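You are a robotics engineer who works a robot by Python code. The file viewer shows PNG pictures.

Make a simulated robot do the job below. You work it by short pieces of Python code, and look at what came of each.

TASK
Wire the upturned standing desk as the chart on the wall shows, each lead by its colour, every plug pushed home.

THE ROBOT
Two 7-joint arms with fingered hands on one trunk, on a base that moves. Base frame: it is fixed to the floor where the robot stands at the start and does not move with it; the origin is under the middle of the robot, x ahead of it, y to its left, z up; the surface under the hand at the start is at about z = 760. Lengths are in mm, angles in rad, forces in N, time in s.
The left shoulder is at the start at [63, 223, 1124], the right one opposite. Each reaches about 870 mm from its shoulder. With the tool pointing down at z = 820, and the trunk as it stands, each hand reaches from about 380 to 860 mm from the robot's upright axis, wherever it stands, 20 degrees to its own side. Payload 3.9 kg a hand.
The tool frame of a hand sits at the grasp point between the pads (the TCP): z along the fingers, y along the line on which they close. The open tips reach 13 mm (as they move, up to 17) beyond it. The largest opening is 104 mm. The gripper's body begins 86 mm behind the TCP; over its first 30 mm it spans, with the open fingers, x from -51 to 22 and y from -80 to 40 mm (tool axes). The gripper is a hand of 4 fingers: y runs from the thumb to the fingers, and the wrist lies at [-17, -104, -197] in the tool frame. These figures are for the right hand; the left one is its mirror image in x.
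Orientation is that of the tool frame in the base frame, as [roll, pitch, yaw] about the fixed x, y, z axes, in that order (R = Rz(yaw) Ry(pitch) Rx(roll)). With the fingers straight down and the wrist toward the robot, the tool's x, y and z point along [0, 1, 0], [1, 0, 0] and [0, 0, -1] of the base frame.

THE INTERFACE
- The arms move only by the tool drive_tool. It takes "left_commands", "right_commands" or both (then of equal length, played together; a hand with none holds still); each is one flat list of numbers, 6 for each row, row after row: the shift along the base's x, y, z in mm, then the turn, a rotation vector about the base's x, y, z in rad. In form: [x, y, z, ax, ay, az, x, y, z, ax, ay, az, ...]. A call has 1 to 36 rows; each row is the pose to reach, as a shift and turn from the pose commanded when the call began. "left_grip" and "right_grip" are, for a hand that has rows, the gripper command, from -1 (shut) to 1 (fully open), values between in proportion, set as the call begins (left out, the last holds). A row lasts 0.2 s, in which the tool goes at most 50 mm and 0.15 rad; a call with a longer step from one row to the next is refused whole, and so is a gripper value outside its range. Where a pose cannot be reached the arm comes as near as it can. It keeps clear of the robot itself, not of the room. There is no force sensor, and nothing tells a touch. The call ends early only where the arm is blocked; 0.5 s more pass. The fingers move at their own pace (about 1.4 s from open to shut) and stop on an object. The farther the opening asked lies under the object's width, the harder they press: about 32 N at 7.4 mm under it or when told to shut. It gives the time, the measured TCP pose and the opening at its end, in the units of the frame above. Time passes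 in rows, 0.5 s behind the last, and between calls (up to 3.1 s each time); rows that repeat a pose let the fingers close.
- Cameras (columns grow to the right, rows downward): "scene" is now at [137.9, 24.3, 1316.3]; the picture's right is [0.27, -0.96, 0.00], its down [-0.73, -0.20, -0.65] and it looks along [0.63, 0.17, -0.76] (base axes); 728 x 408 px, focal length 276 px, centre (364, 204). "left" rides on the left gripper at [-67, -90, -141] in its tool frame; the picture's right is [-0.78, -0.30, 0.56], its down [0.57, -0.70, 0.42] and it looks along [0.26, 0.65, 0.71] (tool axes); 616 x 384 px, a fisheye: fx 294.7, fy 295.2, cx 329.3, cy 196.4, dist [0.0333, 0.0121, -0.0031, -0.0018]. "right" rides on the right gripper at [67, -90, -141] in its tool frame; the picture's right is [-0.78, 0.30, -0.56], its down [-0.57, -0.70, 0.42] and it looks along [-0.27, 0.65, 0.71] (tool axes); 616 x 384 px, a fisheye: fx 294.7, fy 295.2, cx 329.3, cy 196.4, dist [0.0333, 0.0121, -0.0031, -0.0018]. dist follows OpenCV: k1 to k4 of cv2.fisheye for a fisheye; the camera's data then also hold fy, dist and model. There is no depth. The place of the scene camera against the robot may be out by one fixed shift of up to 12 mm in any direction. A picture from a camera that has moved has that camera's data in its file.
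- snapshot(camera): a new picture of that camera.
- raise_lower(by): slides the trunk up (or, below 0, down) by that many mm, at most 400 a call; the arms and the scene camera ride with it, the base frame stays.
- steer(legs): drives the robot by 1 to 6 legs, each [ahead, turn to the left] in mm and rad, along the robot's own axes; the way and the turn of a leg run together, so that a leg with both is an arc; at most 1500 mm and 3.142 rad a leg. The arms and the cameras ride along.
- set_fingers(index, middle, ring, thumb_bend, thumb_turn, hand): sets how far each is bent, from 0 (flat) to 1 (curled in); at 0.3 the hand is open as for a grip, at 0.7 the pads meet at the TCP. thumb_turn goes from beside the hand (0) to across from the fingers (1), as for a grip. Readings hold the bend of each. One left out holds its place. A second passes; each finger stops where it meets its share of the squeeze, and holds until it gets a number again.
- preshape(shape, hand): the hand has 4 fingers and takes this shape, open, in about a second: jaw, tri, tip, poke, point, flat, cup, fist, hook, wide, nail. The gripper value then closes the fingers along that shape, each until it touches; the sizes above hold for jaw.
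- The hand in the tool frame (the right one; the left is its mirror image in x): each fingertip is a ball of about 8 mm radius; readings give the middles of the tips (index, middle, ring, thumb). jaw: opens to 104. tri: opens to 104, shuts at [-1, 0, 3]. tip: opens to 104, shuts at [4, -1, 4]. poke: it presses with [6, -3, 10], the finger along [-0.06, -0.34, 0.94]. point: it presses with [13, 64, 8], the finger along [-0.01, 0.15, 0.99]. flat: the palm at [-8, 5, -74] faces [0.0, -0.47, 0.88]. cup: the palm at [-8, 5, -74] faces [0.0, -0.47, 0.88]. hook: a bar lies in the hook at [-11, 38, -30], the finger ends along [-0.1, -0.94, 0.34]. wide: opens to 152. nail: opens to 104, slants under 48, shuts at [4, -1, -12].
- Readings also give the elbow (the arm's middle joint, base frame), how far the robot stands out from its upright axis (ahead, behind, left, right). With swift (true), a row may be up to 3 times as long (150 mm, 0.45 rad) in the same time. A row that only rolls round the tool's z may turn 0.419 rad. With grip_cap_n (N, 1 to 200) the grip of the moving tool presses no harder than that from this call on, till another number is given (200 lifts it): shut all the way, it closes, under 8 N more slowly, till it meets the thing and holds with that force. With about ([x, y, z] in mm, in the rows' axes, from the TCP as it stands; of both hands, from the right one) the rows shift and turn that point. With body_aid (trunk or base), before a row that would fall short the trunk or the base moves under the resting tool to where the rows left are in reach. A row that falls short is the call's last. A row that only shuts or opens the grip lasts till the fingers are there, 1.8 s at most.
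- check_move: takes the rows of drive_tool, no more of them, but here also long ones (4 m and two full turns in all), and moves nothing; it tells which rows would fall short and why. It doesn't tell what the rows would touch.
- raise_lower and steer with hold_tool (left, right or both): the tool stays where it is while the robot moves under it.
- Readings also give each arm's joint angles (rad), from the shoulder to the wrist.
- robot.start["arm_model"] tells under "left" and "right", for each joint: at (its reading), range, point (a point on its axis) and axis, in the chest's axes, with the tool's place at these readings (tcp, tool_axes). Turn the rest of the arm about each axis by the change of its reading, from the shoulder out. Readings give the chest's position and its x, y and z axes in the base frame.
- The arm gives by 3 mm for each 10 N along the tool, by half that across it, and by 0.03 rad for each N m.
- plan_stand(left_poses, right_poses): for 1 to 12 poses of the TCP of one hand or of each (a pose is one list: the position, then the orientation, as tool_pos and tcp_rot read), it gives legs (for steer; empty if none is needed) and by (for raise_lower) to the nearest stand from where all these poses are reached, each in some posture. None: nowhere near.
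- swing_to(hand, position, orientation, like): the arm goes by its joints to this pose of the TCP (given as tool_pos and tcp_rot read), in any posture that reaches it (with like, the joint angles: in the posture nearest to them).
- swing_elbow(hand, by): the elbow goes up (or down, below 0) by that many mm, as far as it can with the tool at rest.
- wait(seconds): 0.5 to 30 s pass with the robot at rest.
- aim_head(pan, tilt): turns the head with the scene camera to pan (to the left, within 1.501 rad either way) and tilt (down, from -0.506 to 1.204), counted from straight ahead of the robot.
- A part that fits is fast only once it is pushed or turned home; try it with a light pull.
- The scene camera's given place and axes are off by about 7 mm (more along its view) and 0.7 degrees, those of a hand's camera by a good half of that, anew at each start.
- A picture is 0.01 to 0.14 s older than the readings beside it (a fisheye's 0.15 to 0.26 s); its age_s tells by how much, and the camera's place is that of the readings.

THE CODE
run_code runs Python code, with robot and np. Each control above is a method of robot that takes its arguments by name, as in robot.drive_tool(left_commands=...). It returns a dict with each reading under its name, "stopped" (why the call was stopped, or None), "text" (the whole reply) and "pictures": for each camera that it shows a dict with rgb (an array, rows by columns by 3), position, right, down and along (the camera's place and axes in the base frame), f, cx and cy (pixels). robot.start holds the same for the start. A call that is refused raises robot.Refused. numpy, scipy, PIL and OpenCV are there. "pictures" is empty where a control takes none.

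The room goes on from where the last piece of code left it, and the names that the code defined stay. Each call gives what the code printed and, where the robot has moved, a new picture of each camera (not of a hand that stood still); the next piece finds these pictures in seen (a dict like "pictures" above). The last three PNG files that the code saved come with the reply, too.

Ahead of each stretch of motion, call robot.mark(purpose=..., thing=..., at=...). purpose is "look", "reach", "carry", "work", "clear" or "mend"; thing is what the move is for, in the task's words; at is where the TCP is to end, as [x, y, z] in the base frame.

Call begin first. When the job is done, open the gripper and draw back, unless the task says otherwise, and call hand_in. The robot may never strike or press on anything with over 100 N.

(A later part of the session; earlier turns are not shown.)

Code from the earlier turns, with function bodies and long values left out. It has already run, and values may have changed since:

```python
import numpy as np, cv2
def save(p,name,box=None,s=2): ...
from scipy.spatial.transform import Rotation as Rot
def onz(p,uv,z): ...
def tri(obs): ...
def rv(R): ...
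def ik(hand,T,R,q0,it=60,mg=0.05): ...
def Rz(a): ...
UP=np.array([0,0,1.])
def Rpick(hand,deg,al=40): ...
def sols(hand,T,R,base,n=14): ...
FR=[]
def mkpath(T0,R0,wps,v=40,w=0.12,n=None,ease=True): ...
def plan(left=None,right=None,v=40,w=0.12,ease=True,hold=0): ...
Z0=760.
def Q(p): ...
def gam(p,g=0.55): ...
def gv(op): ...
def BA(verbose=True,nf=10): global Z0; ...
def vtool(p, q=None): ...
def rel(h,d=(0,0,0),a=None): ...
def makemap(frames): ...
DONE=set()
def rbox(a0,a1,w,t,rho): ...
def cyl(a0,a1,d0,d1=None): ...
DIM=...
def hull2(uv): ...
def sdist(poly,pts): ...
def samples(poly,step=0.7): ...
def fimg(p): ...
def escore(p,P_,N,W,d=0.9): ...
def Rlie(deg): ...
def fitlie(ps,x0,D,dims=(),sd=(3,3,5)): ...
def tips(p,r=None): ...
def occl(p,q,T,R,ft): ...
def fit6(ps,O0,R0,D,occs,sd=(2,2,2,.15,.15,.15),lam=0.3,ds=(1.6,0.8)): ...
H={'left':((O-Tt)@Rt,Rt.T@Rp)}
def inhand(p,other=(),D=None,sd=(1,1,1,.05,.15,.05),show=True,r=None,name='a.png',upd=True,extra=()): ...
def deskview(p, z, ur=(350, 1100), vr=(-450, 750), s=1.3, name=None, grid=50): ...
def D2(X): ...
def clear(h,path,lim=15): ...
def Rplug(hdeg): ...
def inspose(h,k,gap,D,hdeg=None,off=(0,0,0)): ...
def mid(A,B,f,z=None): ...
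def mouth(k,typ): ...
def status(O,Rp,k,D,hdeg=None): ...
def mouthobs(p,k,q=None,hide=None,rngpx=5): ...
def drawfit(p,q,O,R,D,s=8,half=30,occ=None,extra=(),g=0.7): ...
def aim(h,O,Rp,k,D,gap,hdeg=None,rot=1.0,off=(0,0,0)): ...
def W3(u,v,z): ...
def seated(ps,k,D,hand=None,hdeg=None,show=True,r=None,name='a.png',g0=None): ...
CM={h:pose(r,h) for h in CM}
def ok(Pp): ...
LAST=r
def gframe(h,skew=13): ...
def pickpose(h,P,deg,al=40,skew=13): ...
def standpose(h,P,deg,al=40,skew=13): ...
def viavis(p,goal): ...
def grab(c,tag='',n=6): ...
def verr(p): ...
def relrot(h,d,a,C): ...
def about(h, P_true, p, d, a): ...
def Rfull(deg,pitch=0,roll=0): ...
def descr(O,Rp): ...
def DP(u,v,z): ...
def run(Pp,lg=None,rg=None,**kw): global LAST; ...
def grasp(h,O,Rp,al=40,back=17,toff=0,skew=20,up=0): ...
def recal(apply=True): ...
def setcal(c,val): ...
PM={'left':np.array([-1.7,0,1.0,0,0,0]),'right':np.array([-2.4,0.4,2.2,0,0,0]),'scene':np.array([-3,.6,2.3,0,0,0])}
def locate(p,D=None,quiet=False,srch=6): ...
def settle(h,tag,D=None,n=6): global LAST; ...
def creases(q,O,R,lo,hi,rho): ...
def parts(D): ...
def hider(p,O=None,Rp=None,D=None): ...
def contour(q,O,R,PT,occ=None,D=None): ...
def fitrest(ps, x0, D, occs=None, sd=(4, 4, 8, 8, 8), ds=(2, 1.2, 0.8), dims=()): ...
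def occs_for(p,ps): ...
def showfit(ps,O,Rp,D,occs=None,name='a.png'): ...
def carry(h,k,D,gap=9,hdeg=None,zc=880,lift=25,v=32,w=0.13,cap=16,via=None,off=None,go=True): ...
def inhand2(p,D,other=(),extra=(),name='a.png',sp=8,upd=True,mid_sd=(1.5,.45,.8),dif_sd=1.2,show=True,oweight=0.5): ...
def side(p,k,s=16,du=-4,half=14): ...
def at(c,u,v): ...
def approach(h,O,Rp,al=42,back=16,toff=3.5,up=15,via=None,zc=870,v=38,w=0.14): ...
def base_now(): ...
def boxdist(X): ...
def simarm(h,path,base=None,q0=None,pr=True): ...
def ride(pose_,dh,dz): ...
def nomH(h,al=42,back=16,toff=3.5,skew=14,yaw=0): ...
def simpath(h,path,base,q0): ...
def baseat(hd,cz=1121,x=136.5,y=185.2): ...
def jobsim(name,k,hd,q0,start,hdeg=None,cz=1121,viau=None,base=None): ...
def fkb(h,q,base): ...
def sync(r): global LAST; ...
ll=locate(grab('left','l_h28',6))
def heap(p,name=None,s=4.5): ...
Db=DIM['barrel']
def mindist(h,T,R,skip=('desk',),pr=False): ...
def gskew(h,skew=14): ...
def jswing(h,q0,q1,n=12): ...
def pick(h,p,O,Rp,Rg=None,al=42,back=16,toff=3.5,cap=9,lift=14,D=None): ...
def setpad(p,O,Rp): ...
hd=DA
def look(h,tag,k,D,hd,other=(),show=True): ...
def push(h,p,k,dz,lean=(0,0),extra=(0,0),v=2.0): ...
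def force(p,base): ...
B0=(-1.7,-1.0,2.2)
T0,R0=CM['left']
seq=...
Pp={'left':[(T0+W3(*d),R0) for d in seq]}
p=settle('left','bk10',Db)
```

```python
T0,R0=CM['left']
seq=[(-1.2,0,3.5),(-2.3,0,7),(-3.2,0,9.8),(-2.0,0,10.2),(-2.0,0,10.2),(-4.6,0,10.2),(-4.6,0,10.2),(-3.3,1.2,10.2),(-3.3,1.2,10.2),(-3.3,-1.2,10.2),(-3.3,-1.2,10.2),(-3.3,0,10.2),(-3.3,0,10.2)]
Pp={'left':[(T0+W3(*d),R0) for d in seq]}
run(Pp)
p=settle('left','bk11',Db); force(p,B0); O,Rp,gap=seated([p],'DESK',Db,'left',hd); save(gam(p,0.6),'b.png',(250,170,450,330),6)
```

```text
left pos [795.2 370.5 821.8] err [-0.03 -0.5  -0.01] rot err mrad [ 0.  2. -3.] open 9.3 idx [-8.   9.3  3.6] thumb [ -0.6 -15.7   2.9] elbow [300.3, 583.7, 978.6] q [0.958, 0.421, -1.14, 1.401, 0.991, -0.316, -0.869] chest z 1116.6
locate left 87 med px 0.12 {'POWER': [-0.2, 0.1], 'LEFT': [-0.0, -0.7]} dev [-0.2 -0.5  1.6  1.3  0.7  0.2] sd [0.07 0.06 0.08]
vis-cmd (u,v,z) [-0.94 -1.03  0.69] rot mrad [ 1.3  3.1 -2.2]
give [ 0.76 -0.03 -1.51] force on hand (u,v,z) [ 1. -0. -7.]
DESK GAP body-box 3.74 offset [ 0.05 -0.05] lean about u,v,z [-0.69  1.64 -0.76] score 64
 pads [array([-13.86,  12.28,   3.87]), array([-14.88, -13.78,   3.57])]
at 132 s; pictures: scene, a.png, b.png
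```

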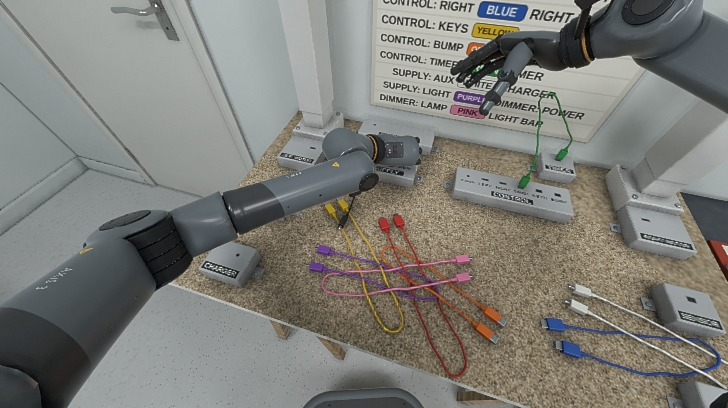

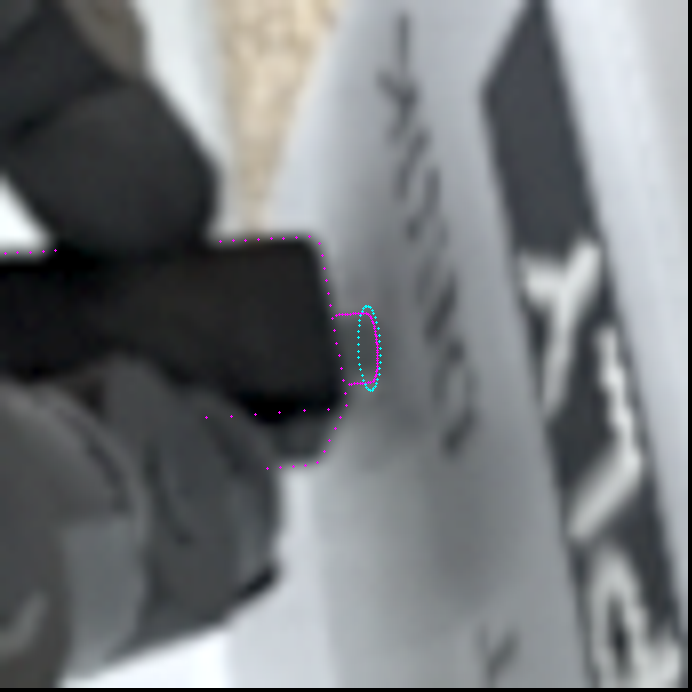

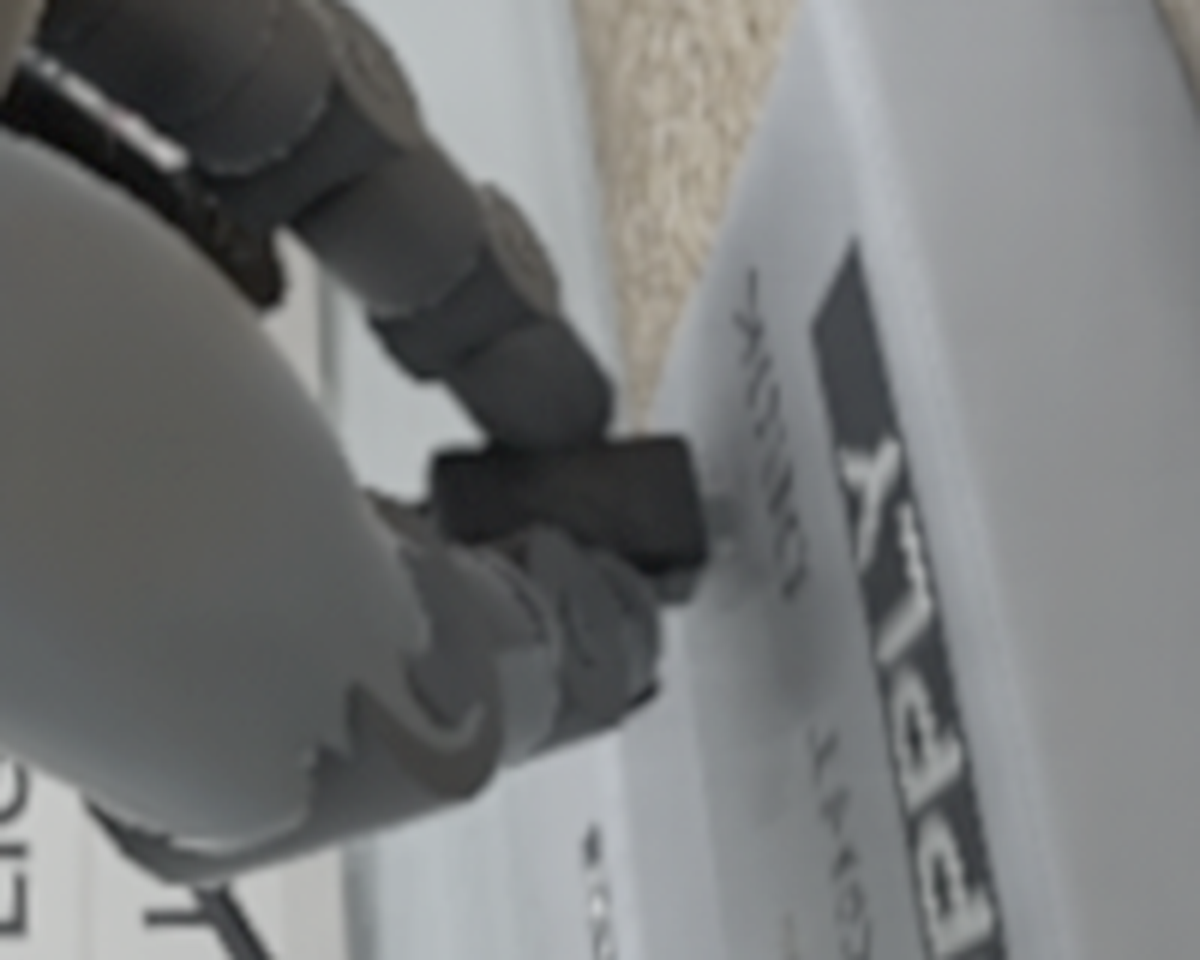

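```python
T0,R0=CM['left']
seq=[(1.0,0,-3.5),(2.0,-0.2,-7),(3.0,-0.4,-10.5),(3.8,-0.6,-13),(4.2,-0.7,-14.3),(5.5,-0.7,-14.3),(5.5,-0.7,-14.3),(2.9,-0.7,-14.3),(2.9,-0.7,-14.3),(4.2,-0.7,-14.3),(4.2,-0.7,-14.3)]
Pp={'left':[(T0+W3(*d),R0) for d in seq]}
run(Pp,lg=-1,grip_cap_n=30)
p=settle('left','bk12',Db); force(p,B0); O,Rp,gap=seated([p],'DESK',Db,'left',hd); save(gam(p,0.6),'b.png',(250,170,450,330),6)
```

```text
left pos [796.7 369.7 818. ] err [-2.78 -1.14 10.49] rot err mrad [ -1. -11.  -5.] open 9.1 idx [-8.1  9.2  2.5] thumb [  2.2 -13.5   3.2] elbow [303.8, 581.0, 981.2] q [0.965, 0.407, -1.152, 1.374, 1.009, -0.29, -0.888] chest z 1118.5
locate left 79 med px 0.09 {'POWER': [-0.1, -0.0], 'LEFT': [0.3, 1.2]} dev [ 0.1 -0.6 -0.2  1.3 -0.6  1.4] sd [0.08 0.06 0.09]
vis-cmd (u,v,z) [-4.1  -2.11 12.44] rot mrad [ -1.3 -10.2  -3.1]
give [-2.4  -1.11 10.24] force on hand (u,v,z) [ 5. -8. 51.]
DESK GAP body-box 3.87 offset [-0.08 -0.31] lean about u,v,z [ 2.61  2.9  -3.8 ] score 67
 pads [array([-12.5 ,  12.93,   3.14]), array([-13.91, -11.88,   0.99])]
at 134 s; pictures: scene, right, a.png, b.png
```

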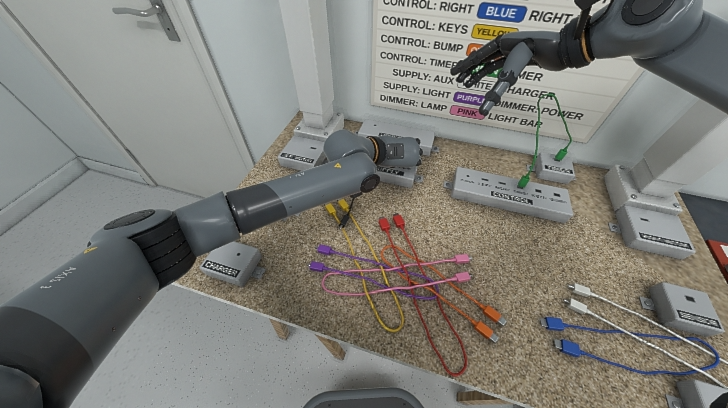

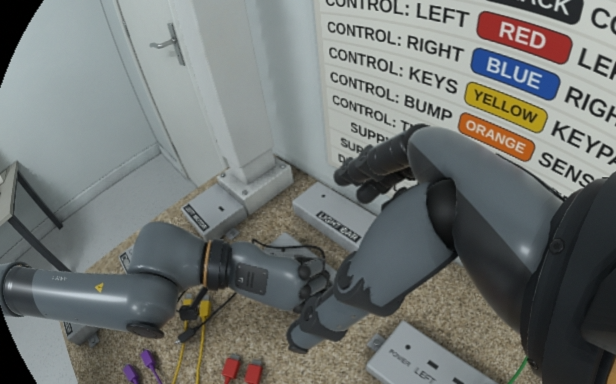

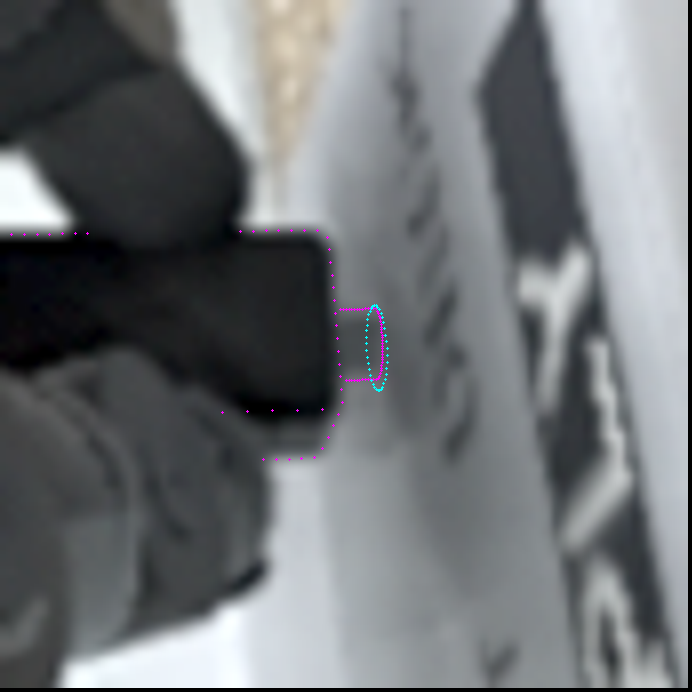

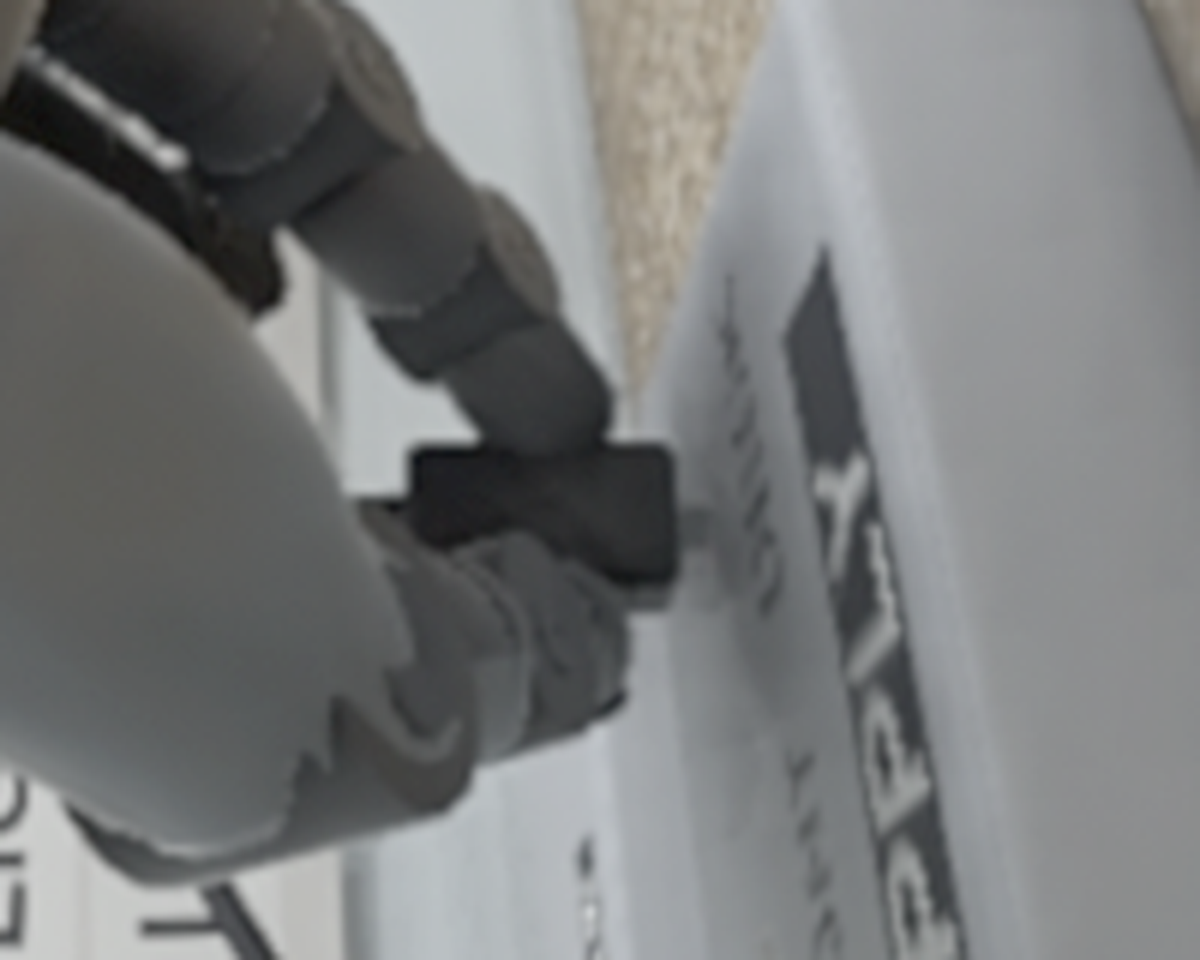

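```python
Du=DIM['usb']
L=[x for x in FR if x['cam']=='left' and x['tag'] in ('bk3','bk4','bk5','bk7','bk9','bk11','bk12') and 'fn' in x]
for x in L[:5]:
    for k in ('CTIMER','TIMER'): seated([x],k,Du,show=False)
rr=locate(grab('right','bk12',6)); s=locate(grab('scene','bk12',6))
save(gam(rr,0.7),'a.png',(150,220,350,384),6); save(gam(s,0.7),'b.png',(300,170,400,250),10)
```

```text
CTIMER GAP body-box 5.34 offset [0.13 0.05] lean about u,v,z [-0.79  3.03  1.04] score 59
TIMER GAP body-box 5.10 offset [-0.02 -0.03] lean about u,v,z [-0.08 -0.52  0.76] score 63
CTIMER GAP body-box 5.35 offset [0.1  0.02] lean about u,v,z [-0.91  2.26  1.35] score 59
TIMER GAP body-box 4.25 offset [-0.06 -0.05] lean about u,v,z [-0.3  -0.87  1.38] score 62
CTIMER GAP body-box 5.39 offset [0.12 0.04] lean about u,v,z [-1.13  2.41  1.48] score 60
TIMER GAP body-box 4.53 offset [-0.06 -0.05] lean about u,v,z [-0.28 -0.22  0.9 ] score 62
CTIMER GAP body-box 5.50 offset [ 0.04 -0.01] lean about u,v,z [-0.59  1.3   2.16] score 60
TIMER GAP body-box 4.00 offset [-0.1  -0.09] lean about u,v,z [ 0.16 -0.5   1.51] score 61
CTIMER GAP body-box 5.49 offset [ 0.01 -0.03] lean about u,v,z [-0.91  2.37  1.02] score 60
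TIMER GAP body-box 4.37 offset [-0.09 -0.07] lean about u,v,z [-0.47 -1.12  1.11] score 60
locate right 163 med px 0.07 2 dev [ 0.  -0.5  0.1 -2.1  1.8  0.3] sd [0.27 0.3  0.16]
locate scene 478 med px 0.05 0 dev [ 1.3 -1.8 -0.4  0.4 -0.2  1.1] sd [0.24 0.26 0.17]
at 134 s; pictures: a.png, b.png
```

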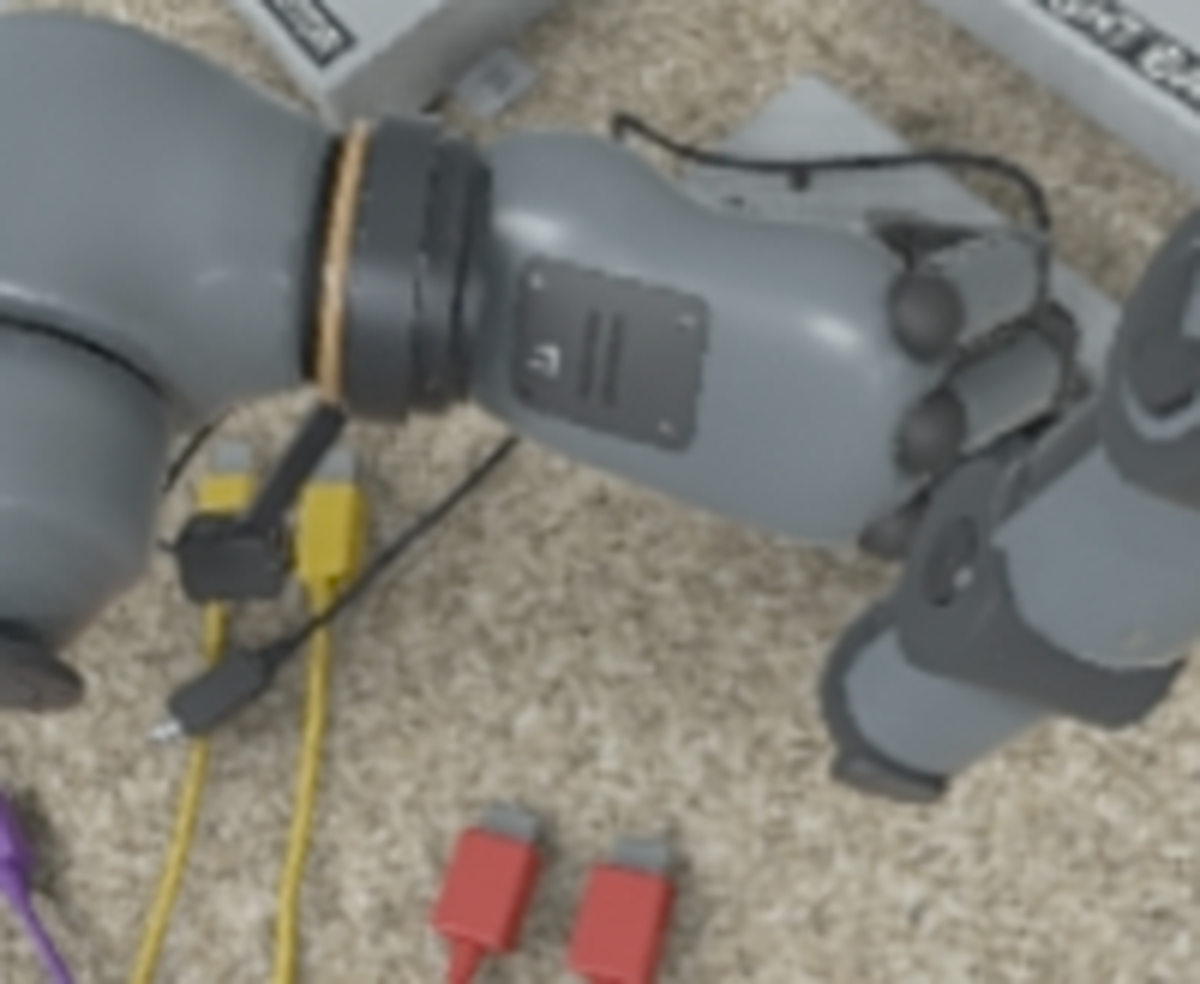

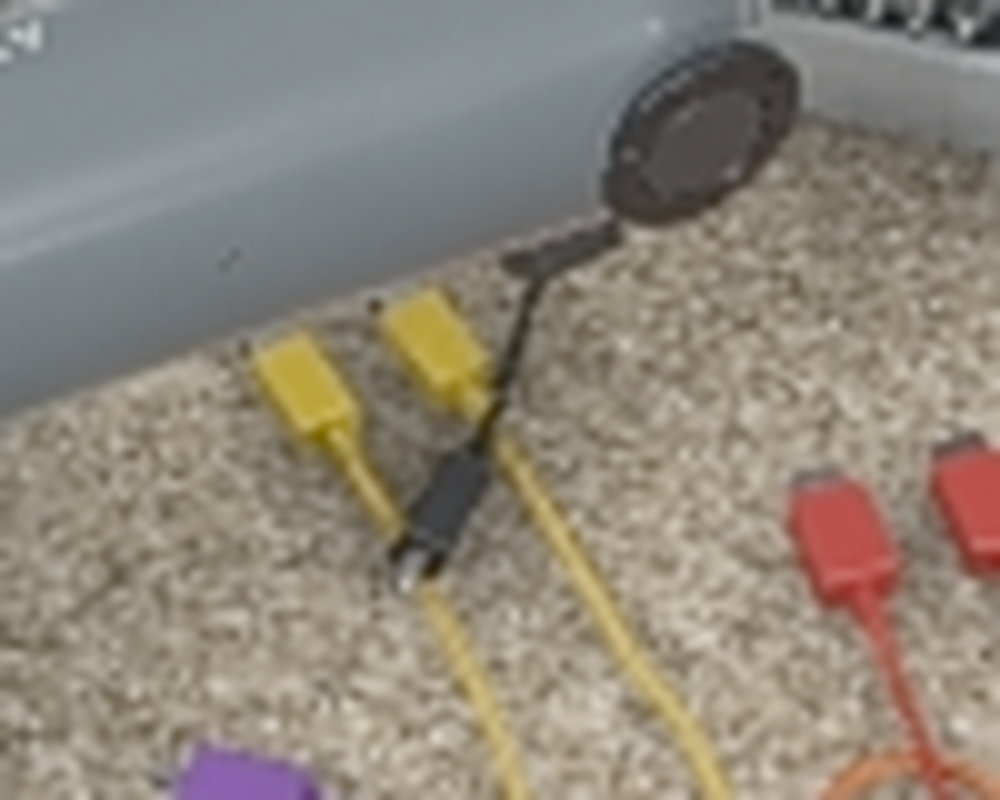

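```python
def tri2(pa,ua,pb,ub): return tri([(Q(pa),np.array(ua,float)),(Q(pb),np.array(ub,float))])
def pxr(box,s,x,y): return np.array([box[0]+x/s-0.5,box[1]+y/s-0.5])
def tri2(pa,ua,pb,ub):
    A=np.zeros((3,3)); b=np.zeros(3); rs=[]
    for p_,u_ in ((pa,ua),(pb,ub)):
        q=Q(p_); d=onz(q,np.array(u_,float),Z0)-q['position']; d/=np.linalg.norm(d); M=np.eye(3)-np.outer(d,d); A+=M; b+=M@q['position']; rs.append((M,q['position']))
    X=np.linalg.solve(A,b); return X,max(np.linalg.norm(M@(X-c)) for M,c in rs)
tip,e1=tri2(rr,pxr((150,220),6,152,738),s,pxr((300,170),10,403,588)); rear,e2=tri2(rr,pxr((150,220),6,262,668),s,pxr((300,170),10,470,460))
print(tip,e1,rear,e2,np.linalg.norm(tip-rear))
def from2(tip,rear,D,roll=0):
    a=(tip-rear)/np.linalg.norm(tip-rear); R=Rfull(np.degrees(np.arctan2(a[1],a[0])),np.degrees(np.arcsin(-a[2])),roll); return (tip+rear)/2+a*((D['L']+D['l'])/2-D['l']),R
def fitfree(ps,O0,R0,D,occs=None,rolls=(-60,-30,0,30,60,90),sd=(3,3,3,.3,.2,.2)):
    out=[]
    for ro in rolls:
        O,R,sc=fit6(ps,O0,R0@Rot.from_euler('x',np.radians(ro)).as_matrix(),D,occs or [None]*len(ps),sd,ds=(2.2,1.4,0.8)); out.append((sc,O,R)); print(round(sc,1),end=' '); descr(O,R)
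    sc,O,R=max(out,key=lambda t:t[0]); return O,R
O,Rp=fitfree([rr,s],*from2(tip,rear,Db),Db); showfit([rr,s],O,Rp,Db)
```

```text
[549.46 441.49 777.35] 0.42481444413845726 [586.74 442.09 778.17] 1.098810026834784 37.29148120798486
51.2 O [559.1  442.49 775.95] desk [610.98 367.54 775.95] dir -177.0 pitch(nose down) 1.8 roll -40.0
52.7 O [559.04 442.64 775.53] desk [610.95 367.7  775.53] dir -177.7 pitch(nose down) 1.8 roll -27.2
51.3 O [558.76 442.96 774.58] desk [610.71 368.05 774.58] dir -177.9 pitch(nose down) 4.7 roll -10.0
52.2 O [559.06 442.65 775.97] desk [610.97 367.71 775.97] dir -177.5 pitch(nose down) -0.9 roll 54.6
55.0 O [559.1  442.64 775.53] desk [611.   367.69 775.53] dir -177.3 pitch(nose down) -0.9 roll 66.1
54.2 O [559.03 442.26 776.25] desk [610.89 367.32 776.25] dir -176.3 pitch(nose down) -3.3 roll 71.6
at 134 s; pictures: a.png
```

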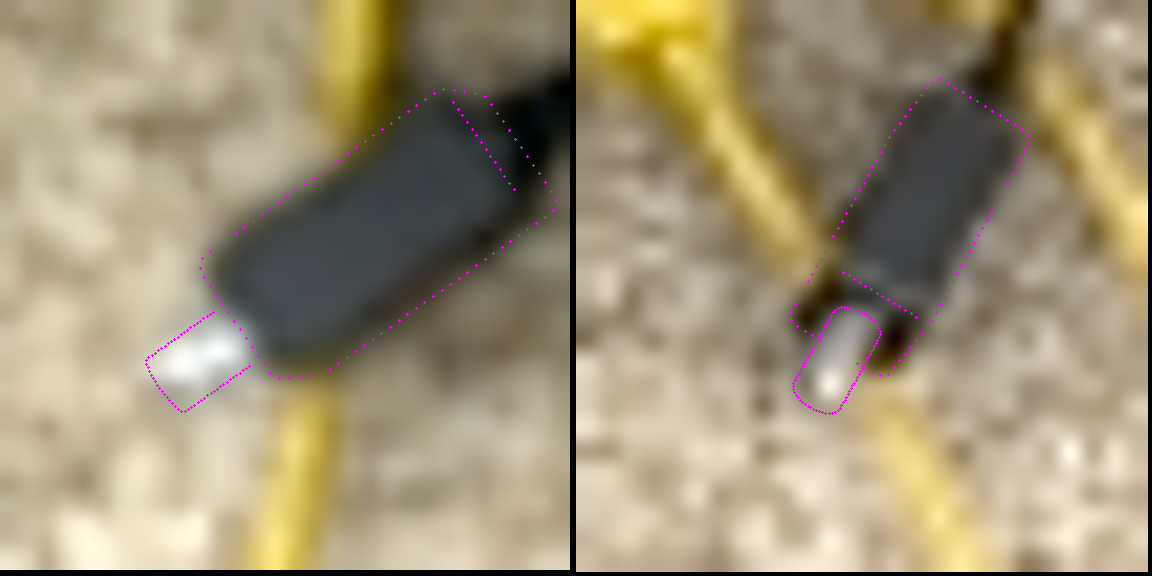

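```python
def RX(d): return Rot.from_euler('x',np.radians(d)).as_matrix()
def swapD(D): E=dict(D); E['W'],E['T']=D['T'],D['W']; 
def swapD(D):
    E=dict(D); E['W'],E['T']=D['T'],D['W']
    if D['t']: E['w'],E['t']=D['t'],D['w']
    return E
Ds=swapD(Db); Os=O.copy(); Rs=Rp@RX(-90); descr(Os,Rs)
base=base_now()
for h in ('left','right'):
    for al in (40,30):
        for ro in (0,14):
            T,R=grasp(h,Os,Rs@RX(ro),al,16,2,14); print(h,al,ro,mindist(h,T,R))
            o=sols(h,T,R,base,40); o=[x for x in o if x[0][5]<0 and x[2]>0.15]; o.sort(key=lambda t:t[1][2])
            for q,el,m in o[::max(1,len(o)//3)]: print('   ',q.round(2),el.round(0),round(m,2))
```

```text
O [559.1  442.64 775.53] desk [611.   367.69 775.53] dir -177.3 pitch(nose down) -0.9 roll -23.9
left 40 0 (5.1, 'ringPIP', 'desk')
    [ 1.16  0.21 -1.02  0.92  1.52 -1.79 -0.55] [ 353.  530. 1020.] 0.22
    [ 1.36  0.28 -1.41  0.91  1.93 -1.6  -0.58] [ 367.  539. 1070.] 0.41
    [ 1.54  0.25 -1.77  0.86  2.3  -1.47 -0.68] [ 382.  520. 1110.] 0.54
    [ 1.61  0.2  -1.94  0.82  2.49 -1.43 -0.75] [ 388.  504. 1123.] 0.37
left 40 14 (8.5, 'ringPIP', 'desk')
    [ 1.09  0.17 -0.78  0.82  1.49 -1.85 -0.72] [ 348.  524. 1004.] 0.16
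    [ 1.17  0.24 -1.01  0.82  1.73 -1.75 -0.72] [ 352.  538. 1026.] 0.26
    [ 1.25  0.28 -1.2   0.81  1.92 -1.67 -0.75] [ 358.  542. 1046.] 0.33
left 30 0 (13.8, 'midPIP', 'desk')
    [ 1.04  0.3  -0.93  1.21  1.37 -1.75 -0.53] [327. 557. 996.] 0.26
    [ 1.04  0.31 -0.94  1.21  1.37 -1.75 -0.53] [327. 557. 997.] 0.26
    [ 1.14  0.37 -1.1   1.22  1.54 -1.64 -0.52] [ 333.  571. 1024.] 0.37
    [ 1.44  0.44 -1.55  1.2   1.99 -1.37 -0.58] [ 355.  574. 1104.] 0.64
left 30 14 (18.8, 'ringPIP', 'desk')
    [ 0.95  0.27 -0.72  1.14  1.39 -1.79 -0.69] [316. 552. 975.] 0.21
    [ 1.14  0.43 -1.09  1.15  1.77 -1.57 -0.69] [ 326.  585. 1029.] 0.44
    [ 1.17  0.44 -1.14  1.15  1.82 -1.54 -0.7 ] [ 328.  587. 1038.] 0.47
    [ 1.4   0.48 -1.51  1.12  2.18 -1.36 -0.79] [ 346.  585. 1095.] 0.65
right 40 0 (10.7, 'ringDIP', 'desk')
    [ 0.38  0.04 -0.09  1.5   1.23 -1.51 -0.41] [416.  85. 860.] 0.44
    [ 0.39  0.21 -0.24  1.51  1.41 -1.36 -0.37] [443.  50. 868.] 0.61
    [ 0.51  0.51 -0.56  1.52  1.76 -1.08 -0.37] [500.   1. 909.] 0.91
    [ 0.6   0.62 -0.71  1.51  1.92 -0.97 -0.41] [524. -10. 935.] 0.94
right 40 14 (12.5, 'ringPIP', 'desk')
    [ 0.44 -0.03 -0.09  1.49  0.99 -1.64 -0.24] [420. 112. 869.] 0.37
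    [ 0.46 -0.18  0.05  1.47  0.82 -1.73 -0.32] [399. 145. 874.] 0.23
    [ 0.51  0.33 -0.43  1.53  1.37 -1.35 -0.12] [481.  42. 891.] 0.66
    [ 0.72  0.65 -0.82  1.54  1.76 -1.02 -0.11] [544.   4. 958.] 0.97
right 30 0 (19.2, 'ringDIP', 'desk')
    [ 0.37  0.42 -0.44  1.69  1.44 -1.09 -0.31] [461.  -2. 879.] 0.82
    [ 0.71  0.82 -0.96  1.69  1.96 -0.64 -0.39] [549. -39. 980.] 0.82
    [ 0.89  0.89 -1.17  1.67  2.23 -0.53 -0.53] [ 572.  -32. 1022.] 0.64
    [ 1.58  0.74 -2.11  1.39 -2.5  -0.63 -1.57] [ 598.   74. 1156.] 0.36
right 30 14 (22.9, 'ringPIP', 'desk')
    [ 0.38  0.08 -0.24  1.65  0.96 -1.5  -0.21] [419.  80. 860.] 0.48
    [ 0.43  0.31 -0.42  1.68  1.16 -1.32 -0.11] [461.  35. 877.] 0.69
at 134 s; pictures: none, as the robot has not moved
```

```python
def letgo(h,p,base,k,wps,op=30,v=40,w=0.13,pre=True):
    T,R=vtool(p); d=T-p['cm'][0]-W3(*base); gk='lg' if h=='left' else 'rg'
    g=rel(h,d*1.2)
    cm0=CM[h]; CM[h]=g
    z=g[1][:,2]; b=(g[0]-z*18+UP*6,g[1])
    Pp=plan(**{h:[b]+wps},v=v,w=w,hold=1); Pp[h]=[g,g,(g[0]-z*5+UP*1,g[1])]+Pp[h]; CM[h]=cm0
    clear(h,Pp[h],10); simarm(h,Pp[h]); assert ok(Pp)
    robot.mark(purpose='clear',thing='let go of the plug in '+k,at=[float(x) for x in wps[-1][0]])
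    if np.linalg.norm(d)>1.5: run(plan(**{h:[g]},v=7,ease=False))
    run(Pp,**{gk:gv(op)}); DONE.add(k)
park=(DP(540,470,950),Rpick('left',-55))
w1=rel('left',W3(-55,10,55))
letgo('left',p,B0,'DESK',[w1,park])
ll=settle('left','bk13'); rr=locate(grab('right','bk13',6)); s=locate(grab('scene','bk13',6))
save(gam(ll,0.7),'a.png'); save(gam(rr,0.7),'b.png',(130,170,370,384),5)
```

```text
clear left []
left fail [17, 18, 19, 20, 21, 22, 23] margin 0.10 worst (87, 'fore', 'CHG', 7) end q [ 0.13 -0.3   0.07  2.41  0.22 -1.85  0.41] elbow [185. 371. 848.]
left hand would fall short: row 22, 23, 24 (row 22: the arm would meet the robot's body; short by 4.0 mm and 0.035 rad; another posture of the arm reaches the last pose; with body_aid the robot looks for a place from which the rows are in reach)
left fingertips at the last pose, as now bent (base frame): [[487.0, 534.0, 954.0], [446.0, 570.0, 987.0], [434.0, 586.0, 981.0], [464.0, 527.0, 947.0]]
Traceback (most recent call last):
  File "code122", line 13, in <module>
    letgo('left',p,B0,'DESK',[w1,park])
    ~~~~~^^^^^^^^^^^^^^^^^^^^^^^^^^^^^^
  File "code122", line 7, in letgo
    clear(h,Pp[h],10); simarm(h,Pp[h]); assert ok(Pp)
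                                               ~~^^^^
AssertionError
at 134 s; pictures: scene
```

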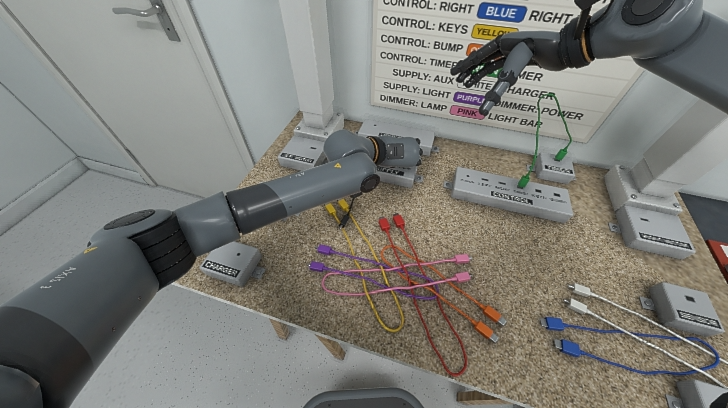

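```python
park=(DP(600,520,910),Rpick('left',-80))
letgo('left',p,B0,'DESK',[w1,park])
ll=settle('left','bk13'); rr=locate(grab('right','bk13',6)); s=locate(grab('scene','bk13',6))
save(gam(ll,0.7),'a.png'); save(gam(rr,0.7),'b.png',(130,170,370,384),5)
```

```text
clear left []
left fail [] margin 0.44 worst (101, 'fore', 'CHG', 5) end q [ 0.27  1.04 -0.2   2.05  1.52 -1.02  0.5 ] elbow [ 57. 674. 983.]
left pos [796.7 369.5 820.3] err [-0.1   0.35  0.5 ] rot err mrad [ 2.  4. -4.] open 8.9 idx [-8.1  9.2  2.5] thumb [  0.4 -15.    3.7] elbow [302.2, 581.4, 977.9] q [0.962, 0.414, -1.141, 1.393, 0.99, -0.314, -0.867] chest z 1118.2
left pos [529.4 592.9 912. ] err [0.65 0.6  2.  ] rot err mrad [-5.  2.  2.] open 30.6 idx [-8.5 21.6  5. ] thumb [ -0.1 -24.8   3.1] elbow [55.3, 670.6, 982.9] q [0.25, 1.038, -0.185, 2.061, 1.515, -1.028, 0.506] chest z 1120.7
locate left 262 med px 0.08 1 dev [ 1.2 -2.1 -0.1  2.  -3.  -1. ] sd [0.15 0.12 0.2 ]
vis-cmd (u,v,z) [-1.4  -1.44  1.85] rot mrad [-3.8  1.1  2.6]
locate right 266 med px 0.09 3 dev [-0.2  0.4 -0.4 -0.5  3.4  0.5] sd [0.25 0.24 0.15]
locate scene 538 med px 0.06 0 dev [ 1.2 -1.7 -0.4  0.3 -0.2  1. ] sd [0.23 0.23 0.15]
at 141 s; pictures: scene, left, a.png, b.png
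```

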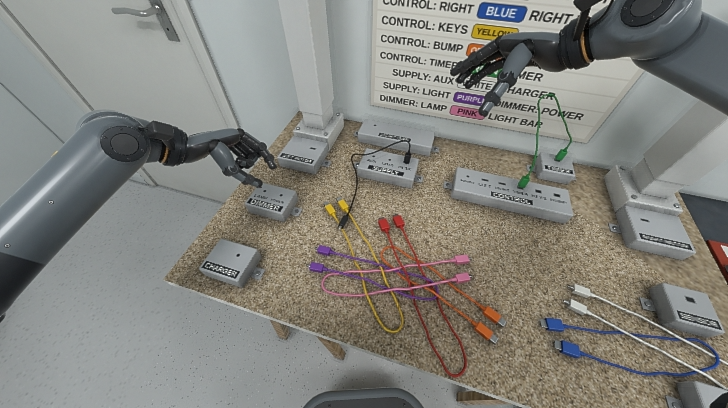

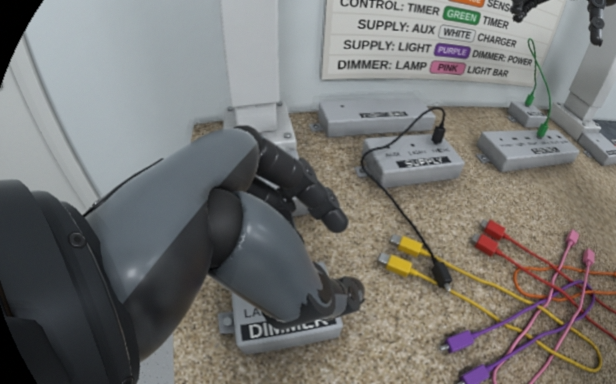

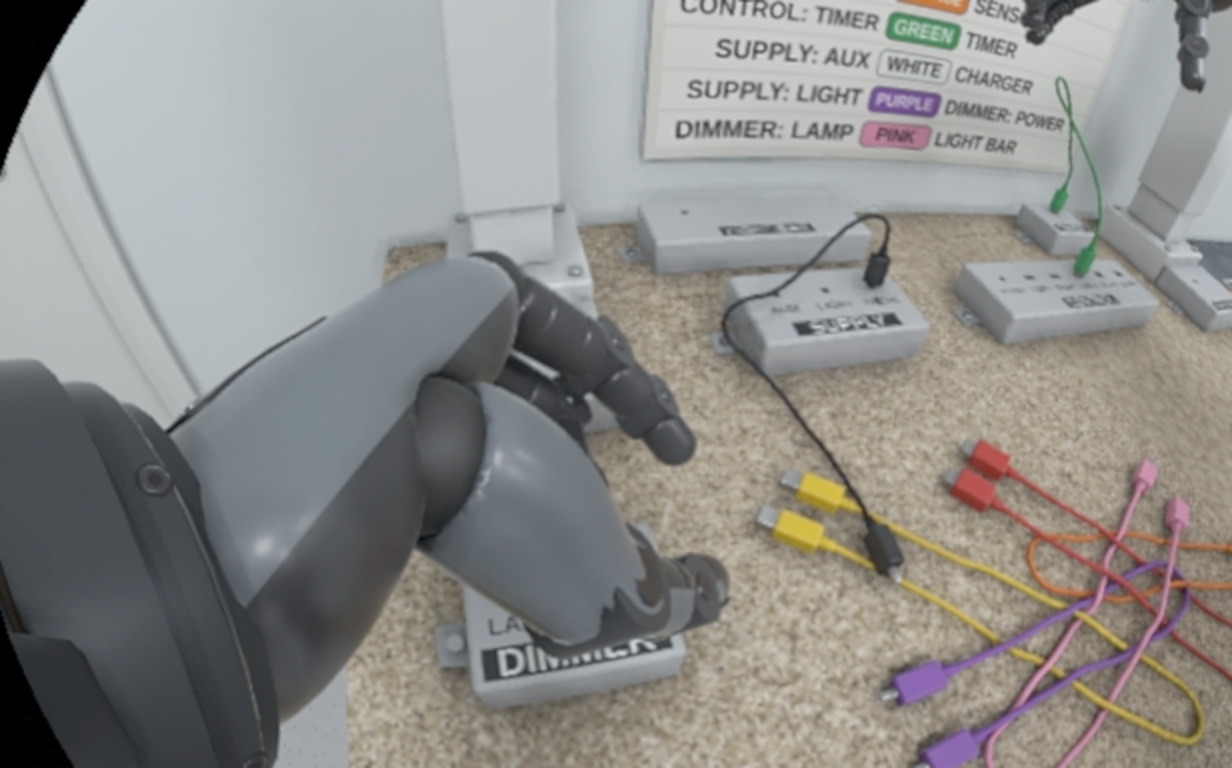

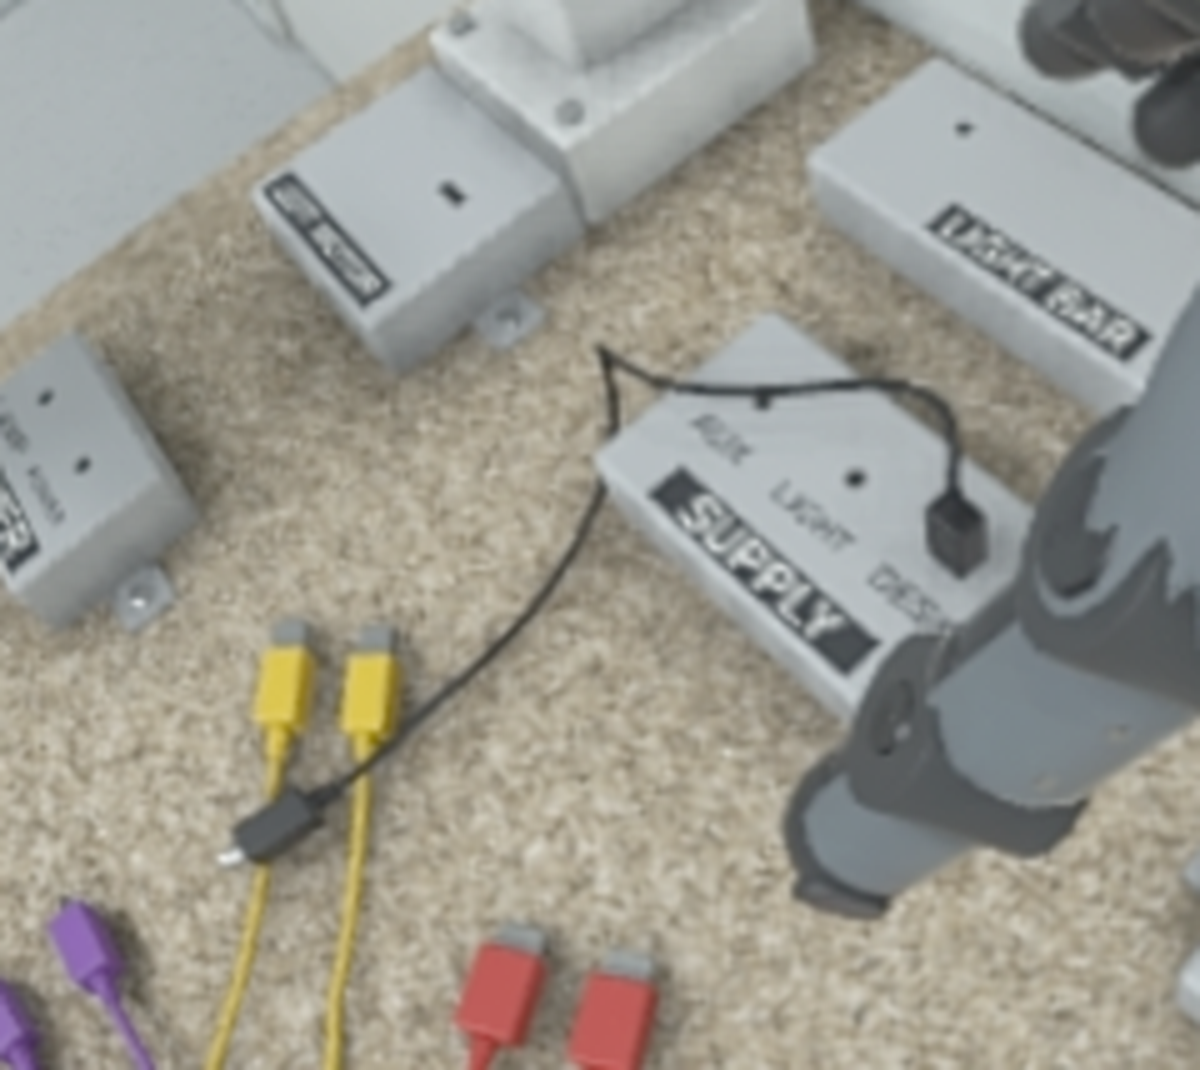

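```python
O,Rp=fitfree([ll,rr,s],Os,Rs,Ds,rolls=(-30,0,30,90),sd=(2,2,2,.3,.15,.15)); showfit([ll,rr,s],O,Rp,Ds)
seated([ll,rr],'DESK',Db,show=False)
```

```text
52.3 O [558.31 444.01 776.89] desk [610.39 369.15 776.89] dir -173.3 pitch(nose down) -1.9 roll -40.2
56.5 O [558.75 443.83 775.77] desk [610.81 368.92 775.77] dir -177.1 pitch(nose down) -4.2 roll -12.6
56.3 O [558.82 443.82 775.74] desk [610.88 368.89 775.74] dir -176.9 pitch(nose down) -4.1 roll -12.3
55.6 O [558.84 443.72 775.97] desk [610.88 368.79 775.97] dir -177.2 pitch(nose down) -4.3 roll 66.4
DESK GAP body-box 3.33 offset [ 0.17 -0.08] lean about u,v,z [ 2.12  2.72 -2.95] score 69
at 141 s; pictures: a.png
```

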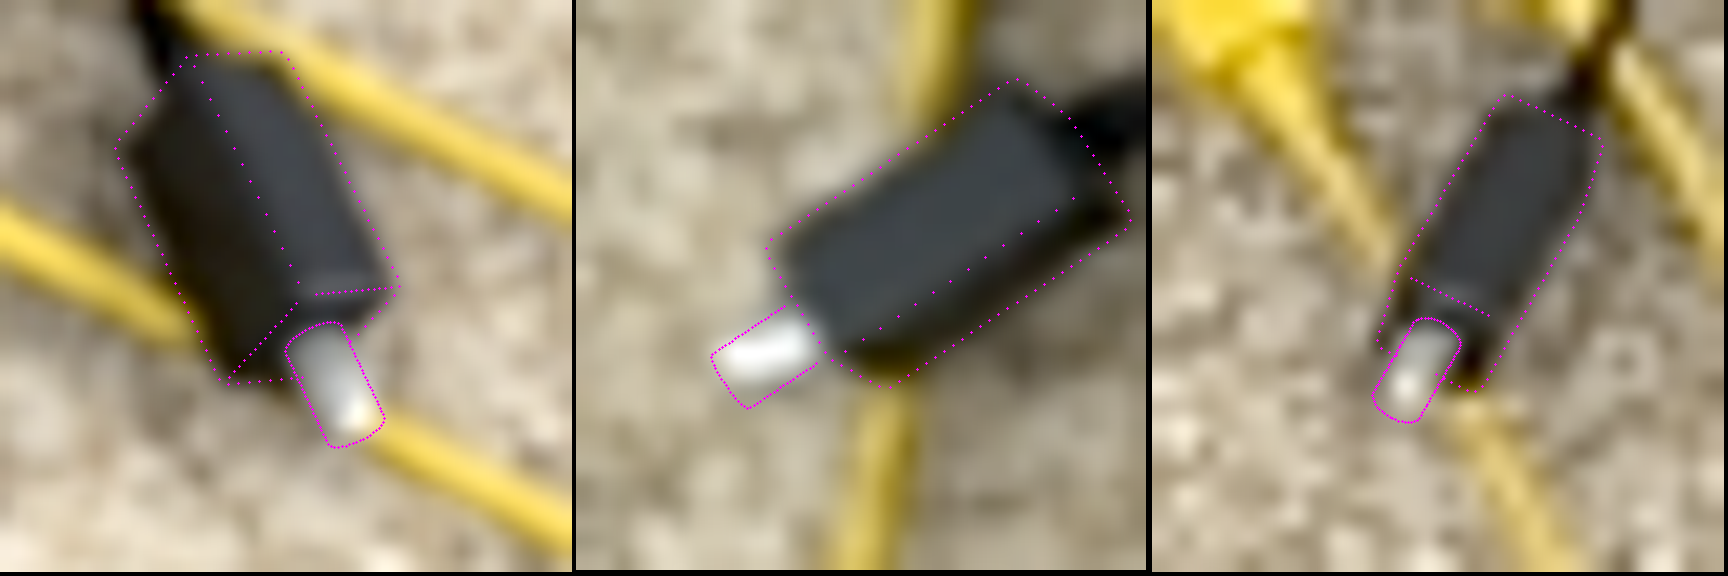

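```python
Os,Rs=O.copy(),Rfull(-177,-3,-14)
gp=grasp('right',Os,Rs,40,16,2.5,14); print(mindist('right',*gp))
pre=(gp[0]-PM['right'][:3]+UP*90,gp[1])
def ikb(h,T,R,q0,base=None):
    bx,by,hd_,cz=base or base_now(); B=Rz(np.radians(hd_)); return ik(h,B.T@(T-[bx,by,cz]),B.T@R,q0,100,0.1)
qg,o=ikb('right',*pre,[0.6,0.7,-0.7,1.6,1.7,-1.0,-0.3]); print(qg,o)
jswing('right',LAST['right_joint angles'],qg)
H['right']=((Os-gp[0])@gp[1],gp[1].T@Rs)
for hd in (7,25,-10):
    tg=inspose('right','POWER',9,Ds,hd); A=(gp[0]+UP*25,gp[1]); path=mkpath(*pre,[gp,A,mid(A,tg,.25,870),mid(A,tg,.8,870),tg],40,.15); print(hd,mindist('right',*inspose('right','POWER',-7,Ds,hd))); simarm('right',path,q0=qg)
```

```text
(11.1, 'ringPIP', 'desk')
[ 0.71  0.68 -0.67  1.68  1.79 -1.1  -0.  ] True
0.0 [ 785.  171. 1046.] cam [ 720.   97. 1197.] (99,)
0.09 [ 790.  221. 1113.] cam [ 753.   97. 1238.] (99,)
0.18 [ 816.  238. 1174.] cam [ 797.   78. 1254.] (99,)
0.27 [ 860.  231. 1211.] cam [ 844.   53. 1235.] (99,)
0.36 [ 912.  214. 1209.] cam [ 880.   38. 1182.] (78.2, 'idxDIP', 'wall')
0.45 [ 956.  201. 1168.] cam [ 892.   43. 1110.] (46.2, 'idxDIP', 'wall')
0.55 [ 978.  203. 1095.] cam [ 874.   67. 1038.] (36.0, 'idxDIP', 'wall')
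0.64 [ 967.  224. 1009.] cam [833. 106. 983.] (52.2, 'thIP', 'wall')
0.73 [917. 261. 929.] cam [778. 150. 956.] (95.1, 'ringPIP', 'wall')
0.82 [837. 304. 874.] cam [724. 190. 957.] (32.1, 'thIP', 'plug DESK')
0.91 [737. 342. 852.] cam [682. 224. 976.] (71.4, 'ringDIP', 'plug DESK')
1.0 [634. 366. 865.] cam [ 656.  252. 1003.] (86.6, 'wrist', 'plug DESK')
7 (14.7, 'thIP', 'CONTROL')
right fail [] margin 0.38 worst (49, 'fore', 'SUPPLY', 2) end q [ 0.05  1.08 -0.44  1.99  0.33 -0.36 -0.23] elbow [ 448. -182.  976.]
25 (14.7, 'thIP', 'CONTROL')
right fail [] margin 0.47 worst (49, 'fore', 'SUPPLY', 2) end q [ 0.1   1.18 -0.31  1.95  1.57 -0.4  -1.4 ] elbow [ 463. -189. 1006.]
-10 (14.7, 'thIP', 'CONTROL')
right fail [] margin 0.35 worst (51, 'fore', 'SUPPLY', 2) end q [ 0.15  1.07 -0.61  1.98 -0.18 -0.65  0.37] elbow [ 465. -167.  974.]
at 141 s; pictures: none, as the robot has not moved
```

```python
def swingstat(h,q0,q1,n=15):
    Ts=[];md=(999,)
    for f in np.linspace(0,1,n):
        q=np.array(q0)+f*(np.array(q1)-q0); T,R=fkb(h,q,base_now()); Ts.append(T); m=mindist(h,T,R); md=min(md,m,key=lambda t:t[0])
    Ts=np.array(Ts); d=Ts[-1]-Ts[0]; t=np.clip((Ts-Ts[0])@d/(d@d),0,1); dev=np.linalg.norm(Ts-Ts[0]-t[:,None]*d,axis=1).max()
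    return 'dev %d umax %d zmin %d'%(dev,max(D2(x)[0] for x in Ts),Ts[:,2].min()),md
q0=np.array(LAST['right_joint angles'])
for pos in [(620,340,980),(600,340,930),(580,330,1000)]:
  for yaw,al in ((110,40),(140,40),(183,20),(150,15)):
    T=DP(*pos); R=Rpick('right',yaw,al)
    for qs in ([0.3,0.3,-0.6,1.8,0.5,-1.2,1.0],[0.7,0.9,-0.8,1.9,1.3,-0.8,0.2]):
        q,o=ikb('right',T,R,qs)
        if o: print(pos,yaw,al,q.round(1),swingstat('right',q0,q))
```

```text
(620, 340, 980) 110 40 [ 0.3  0.3 -0.5  2.4  0.3 -1.6  1.3] ('dev 182 umax 817 zmin 980', (99,))
(620, 340, 980) 140 40 [ 0.4  0.4 -0.3  2.2  1.  -1.5  0.8] ('dev 215 umax 878 zmin 979', (99,))
(620, 340, 980) 140 40 [ 0.7  1.  -0.6  2.3  1.2 -1.   1.1] ('dev 205 umax 852 zmin 979', (99,))
(620, 340, 980) 183 20 [ 0.8  0.6 -0.4  2.   1.4 -1.6  0.1] ('dev 258 umax 939 zmin 979', (72.7, 'idxDIP', 'wall'))
(620, 340, 980) 183 20 [ 1.   0.9 -0.7  2.   1.7 -1.2  0.1] ('dev 258 umax 926 zmin 980', (88.4, 'thIP', 'wall'))
(620, 340, 980) 150 15 [ 0.7  0.5 -0.5  2.2  0.8 -1.7  0.7] ('dev 232 umax 875 zmin 979', (99,))
(620, 340, 980) 150 15 [ 0.9  1.  -0.8  2.3  1.1 -1.2  0.9] ('dev 233 umax 854 zmin 980', (99,))
(600, 340, 930) 110 40 [ 0.2  0.3 -0.6  2.4  0.2 -1.4  1.3] ('dev 152 umax 800 zmin 930', (99,))
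(600, 340, 930) 140 40 [ 0.3  0.4 -0.4  2.3  0.9 -1.4  0.8] ('dev 182 umax 862 zmin 929', (99,))
(600, 340, 930) 140 40 [ 0.6  1.  -0.7  2.3  1.1 -0.9  1.1] ('dev 174 umax 836 zmin 930', (99,))
(600, 340, 930) 183 20 [ 0.7  0.6 -0.5  2.   1.4 -1.5  0.1] ('dev 228 umax 923 zmin 929', (87.4, 'idxDIP', 'wall'))
(600, 340, 930) 183 20 [ 0.9  0.9 -0.8  2.   1.6 -1.2  0.1] ('dev 228 umax 908 zmin 930', (99,))
(600, 340, 930) 150 15 [ 0.5  0.5 -0.6  2.3  0.7 -1.6  0.7] ('dev 199 umax 859 zmin 929', (99,))
(600, 340, 930) 150 15 [ 0.8  0.9 -0.8  2.3  1.  -1.2  0.9] ('dev 201 umax 838 zmin 930', (99,))
(580, 330, 1000) 140 40 [ 0.4  0.4 -0.3  2.4  0.9 -1.6  0.9] ('dev 216 umax 849 zmin 1000', (99,))
(580, 330, 1000) 183 20 [ 0.8  0.5 -0.4  2.1  1.4 -1.7  0.2] ('dev 259 umax 909 zmin 999', (99,))
(580, 330, 1000) 183 20 [ 1.   0.9 -0.7  2.1  1.7 -1.2  0.2] ('dev 261 umax 894 zmin 1000', (99,))
(580, 330, 1000) 150 15 [ 0.6  0.4 -0.5  2.3  0.8 -1.8  0.8] ('dev 237 umax 849 zmin 1000', (99,))
(580, 330, 1000) 150 15 [ 0.9  1.  -0.7  2.4  1.1 -1.3  1. ] ('dev 243 umax 827 zmin 999', (99,))
at 141 s; pictures: none, as the robot has not moved
```

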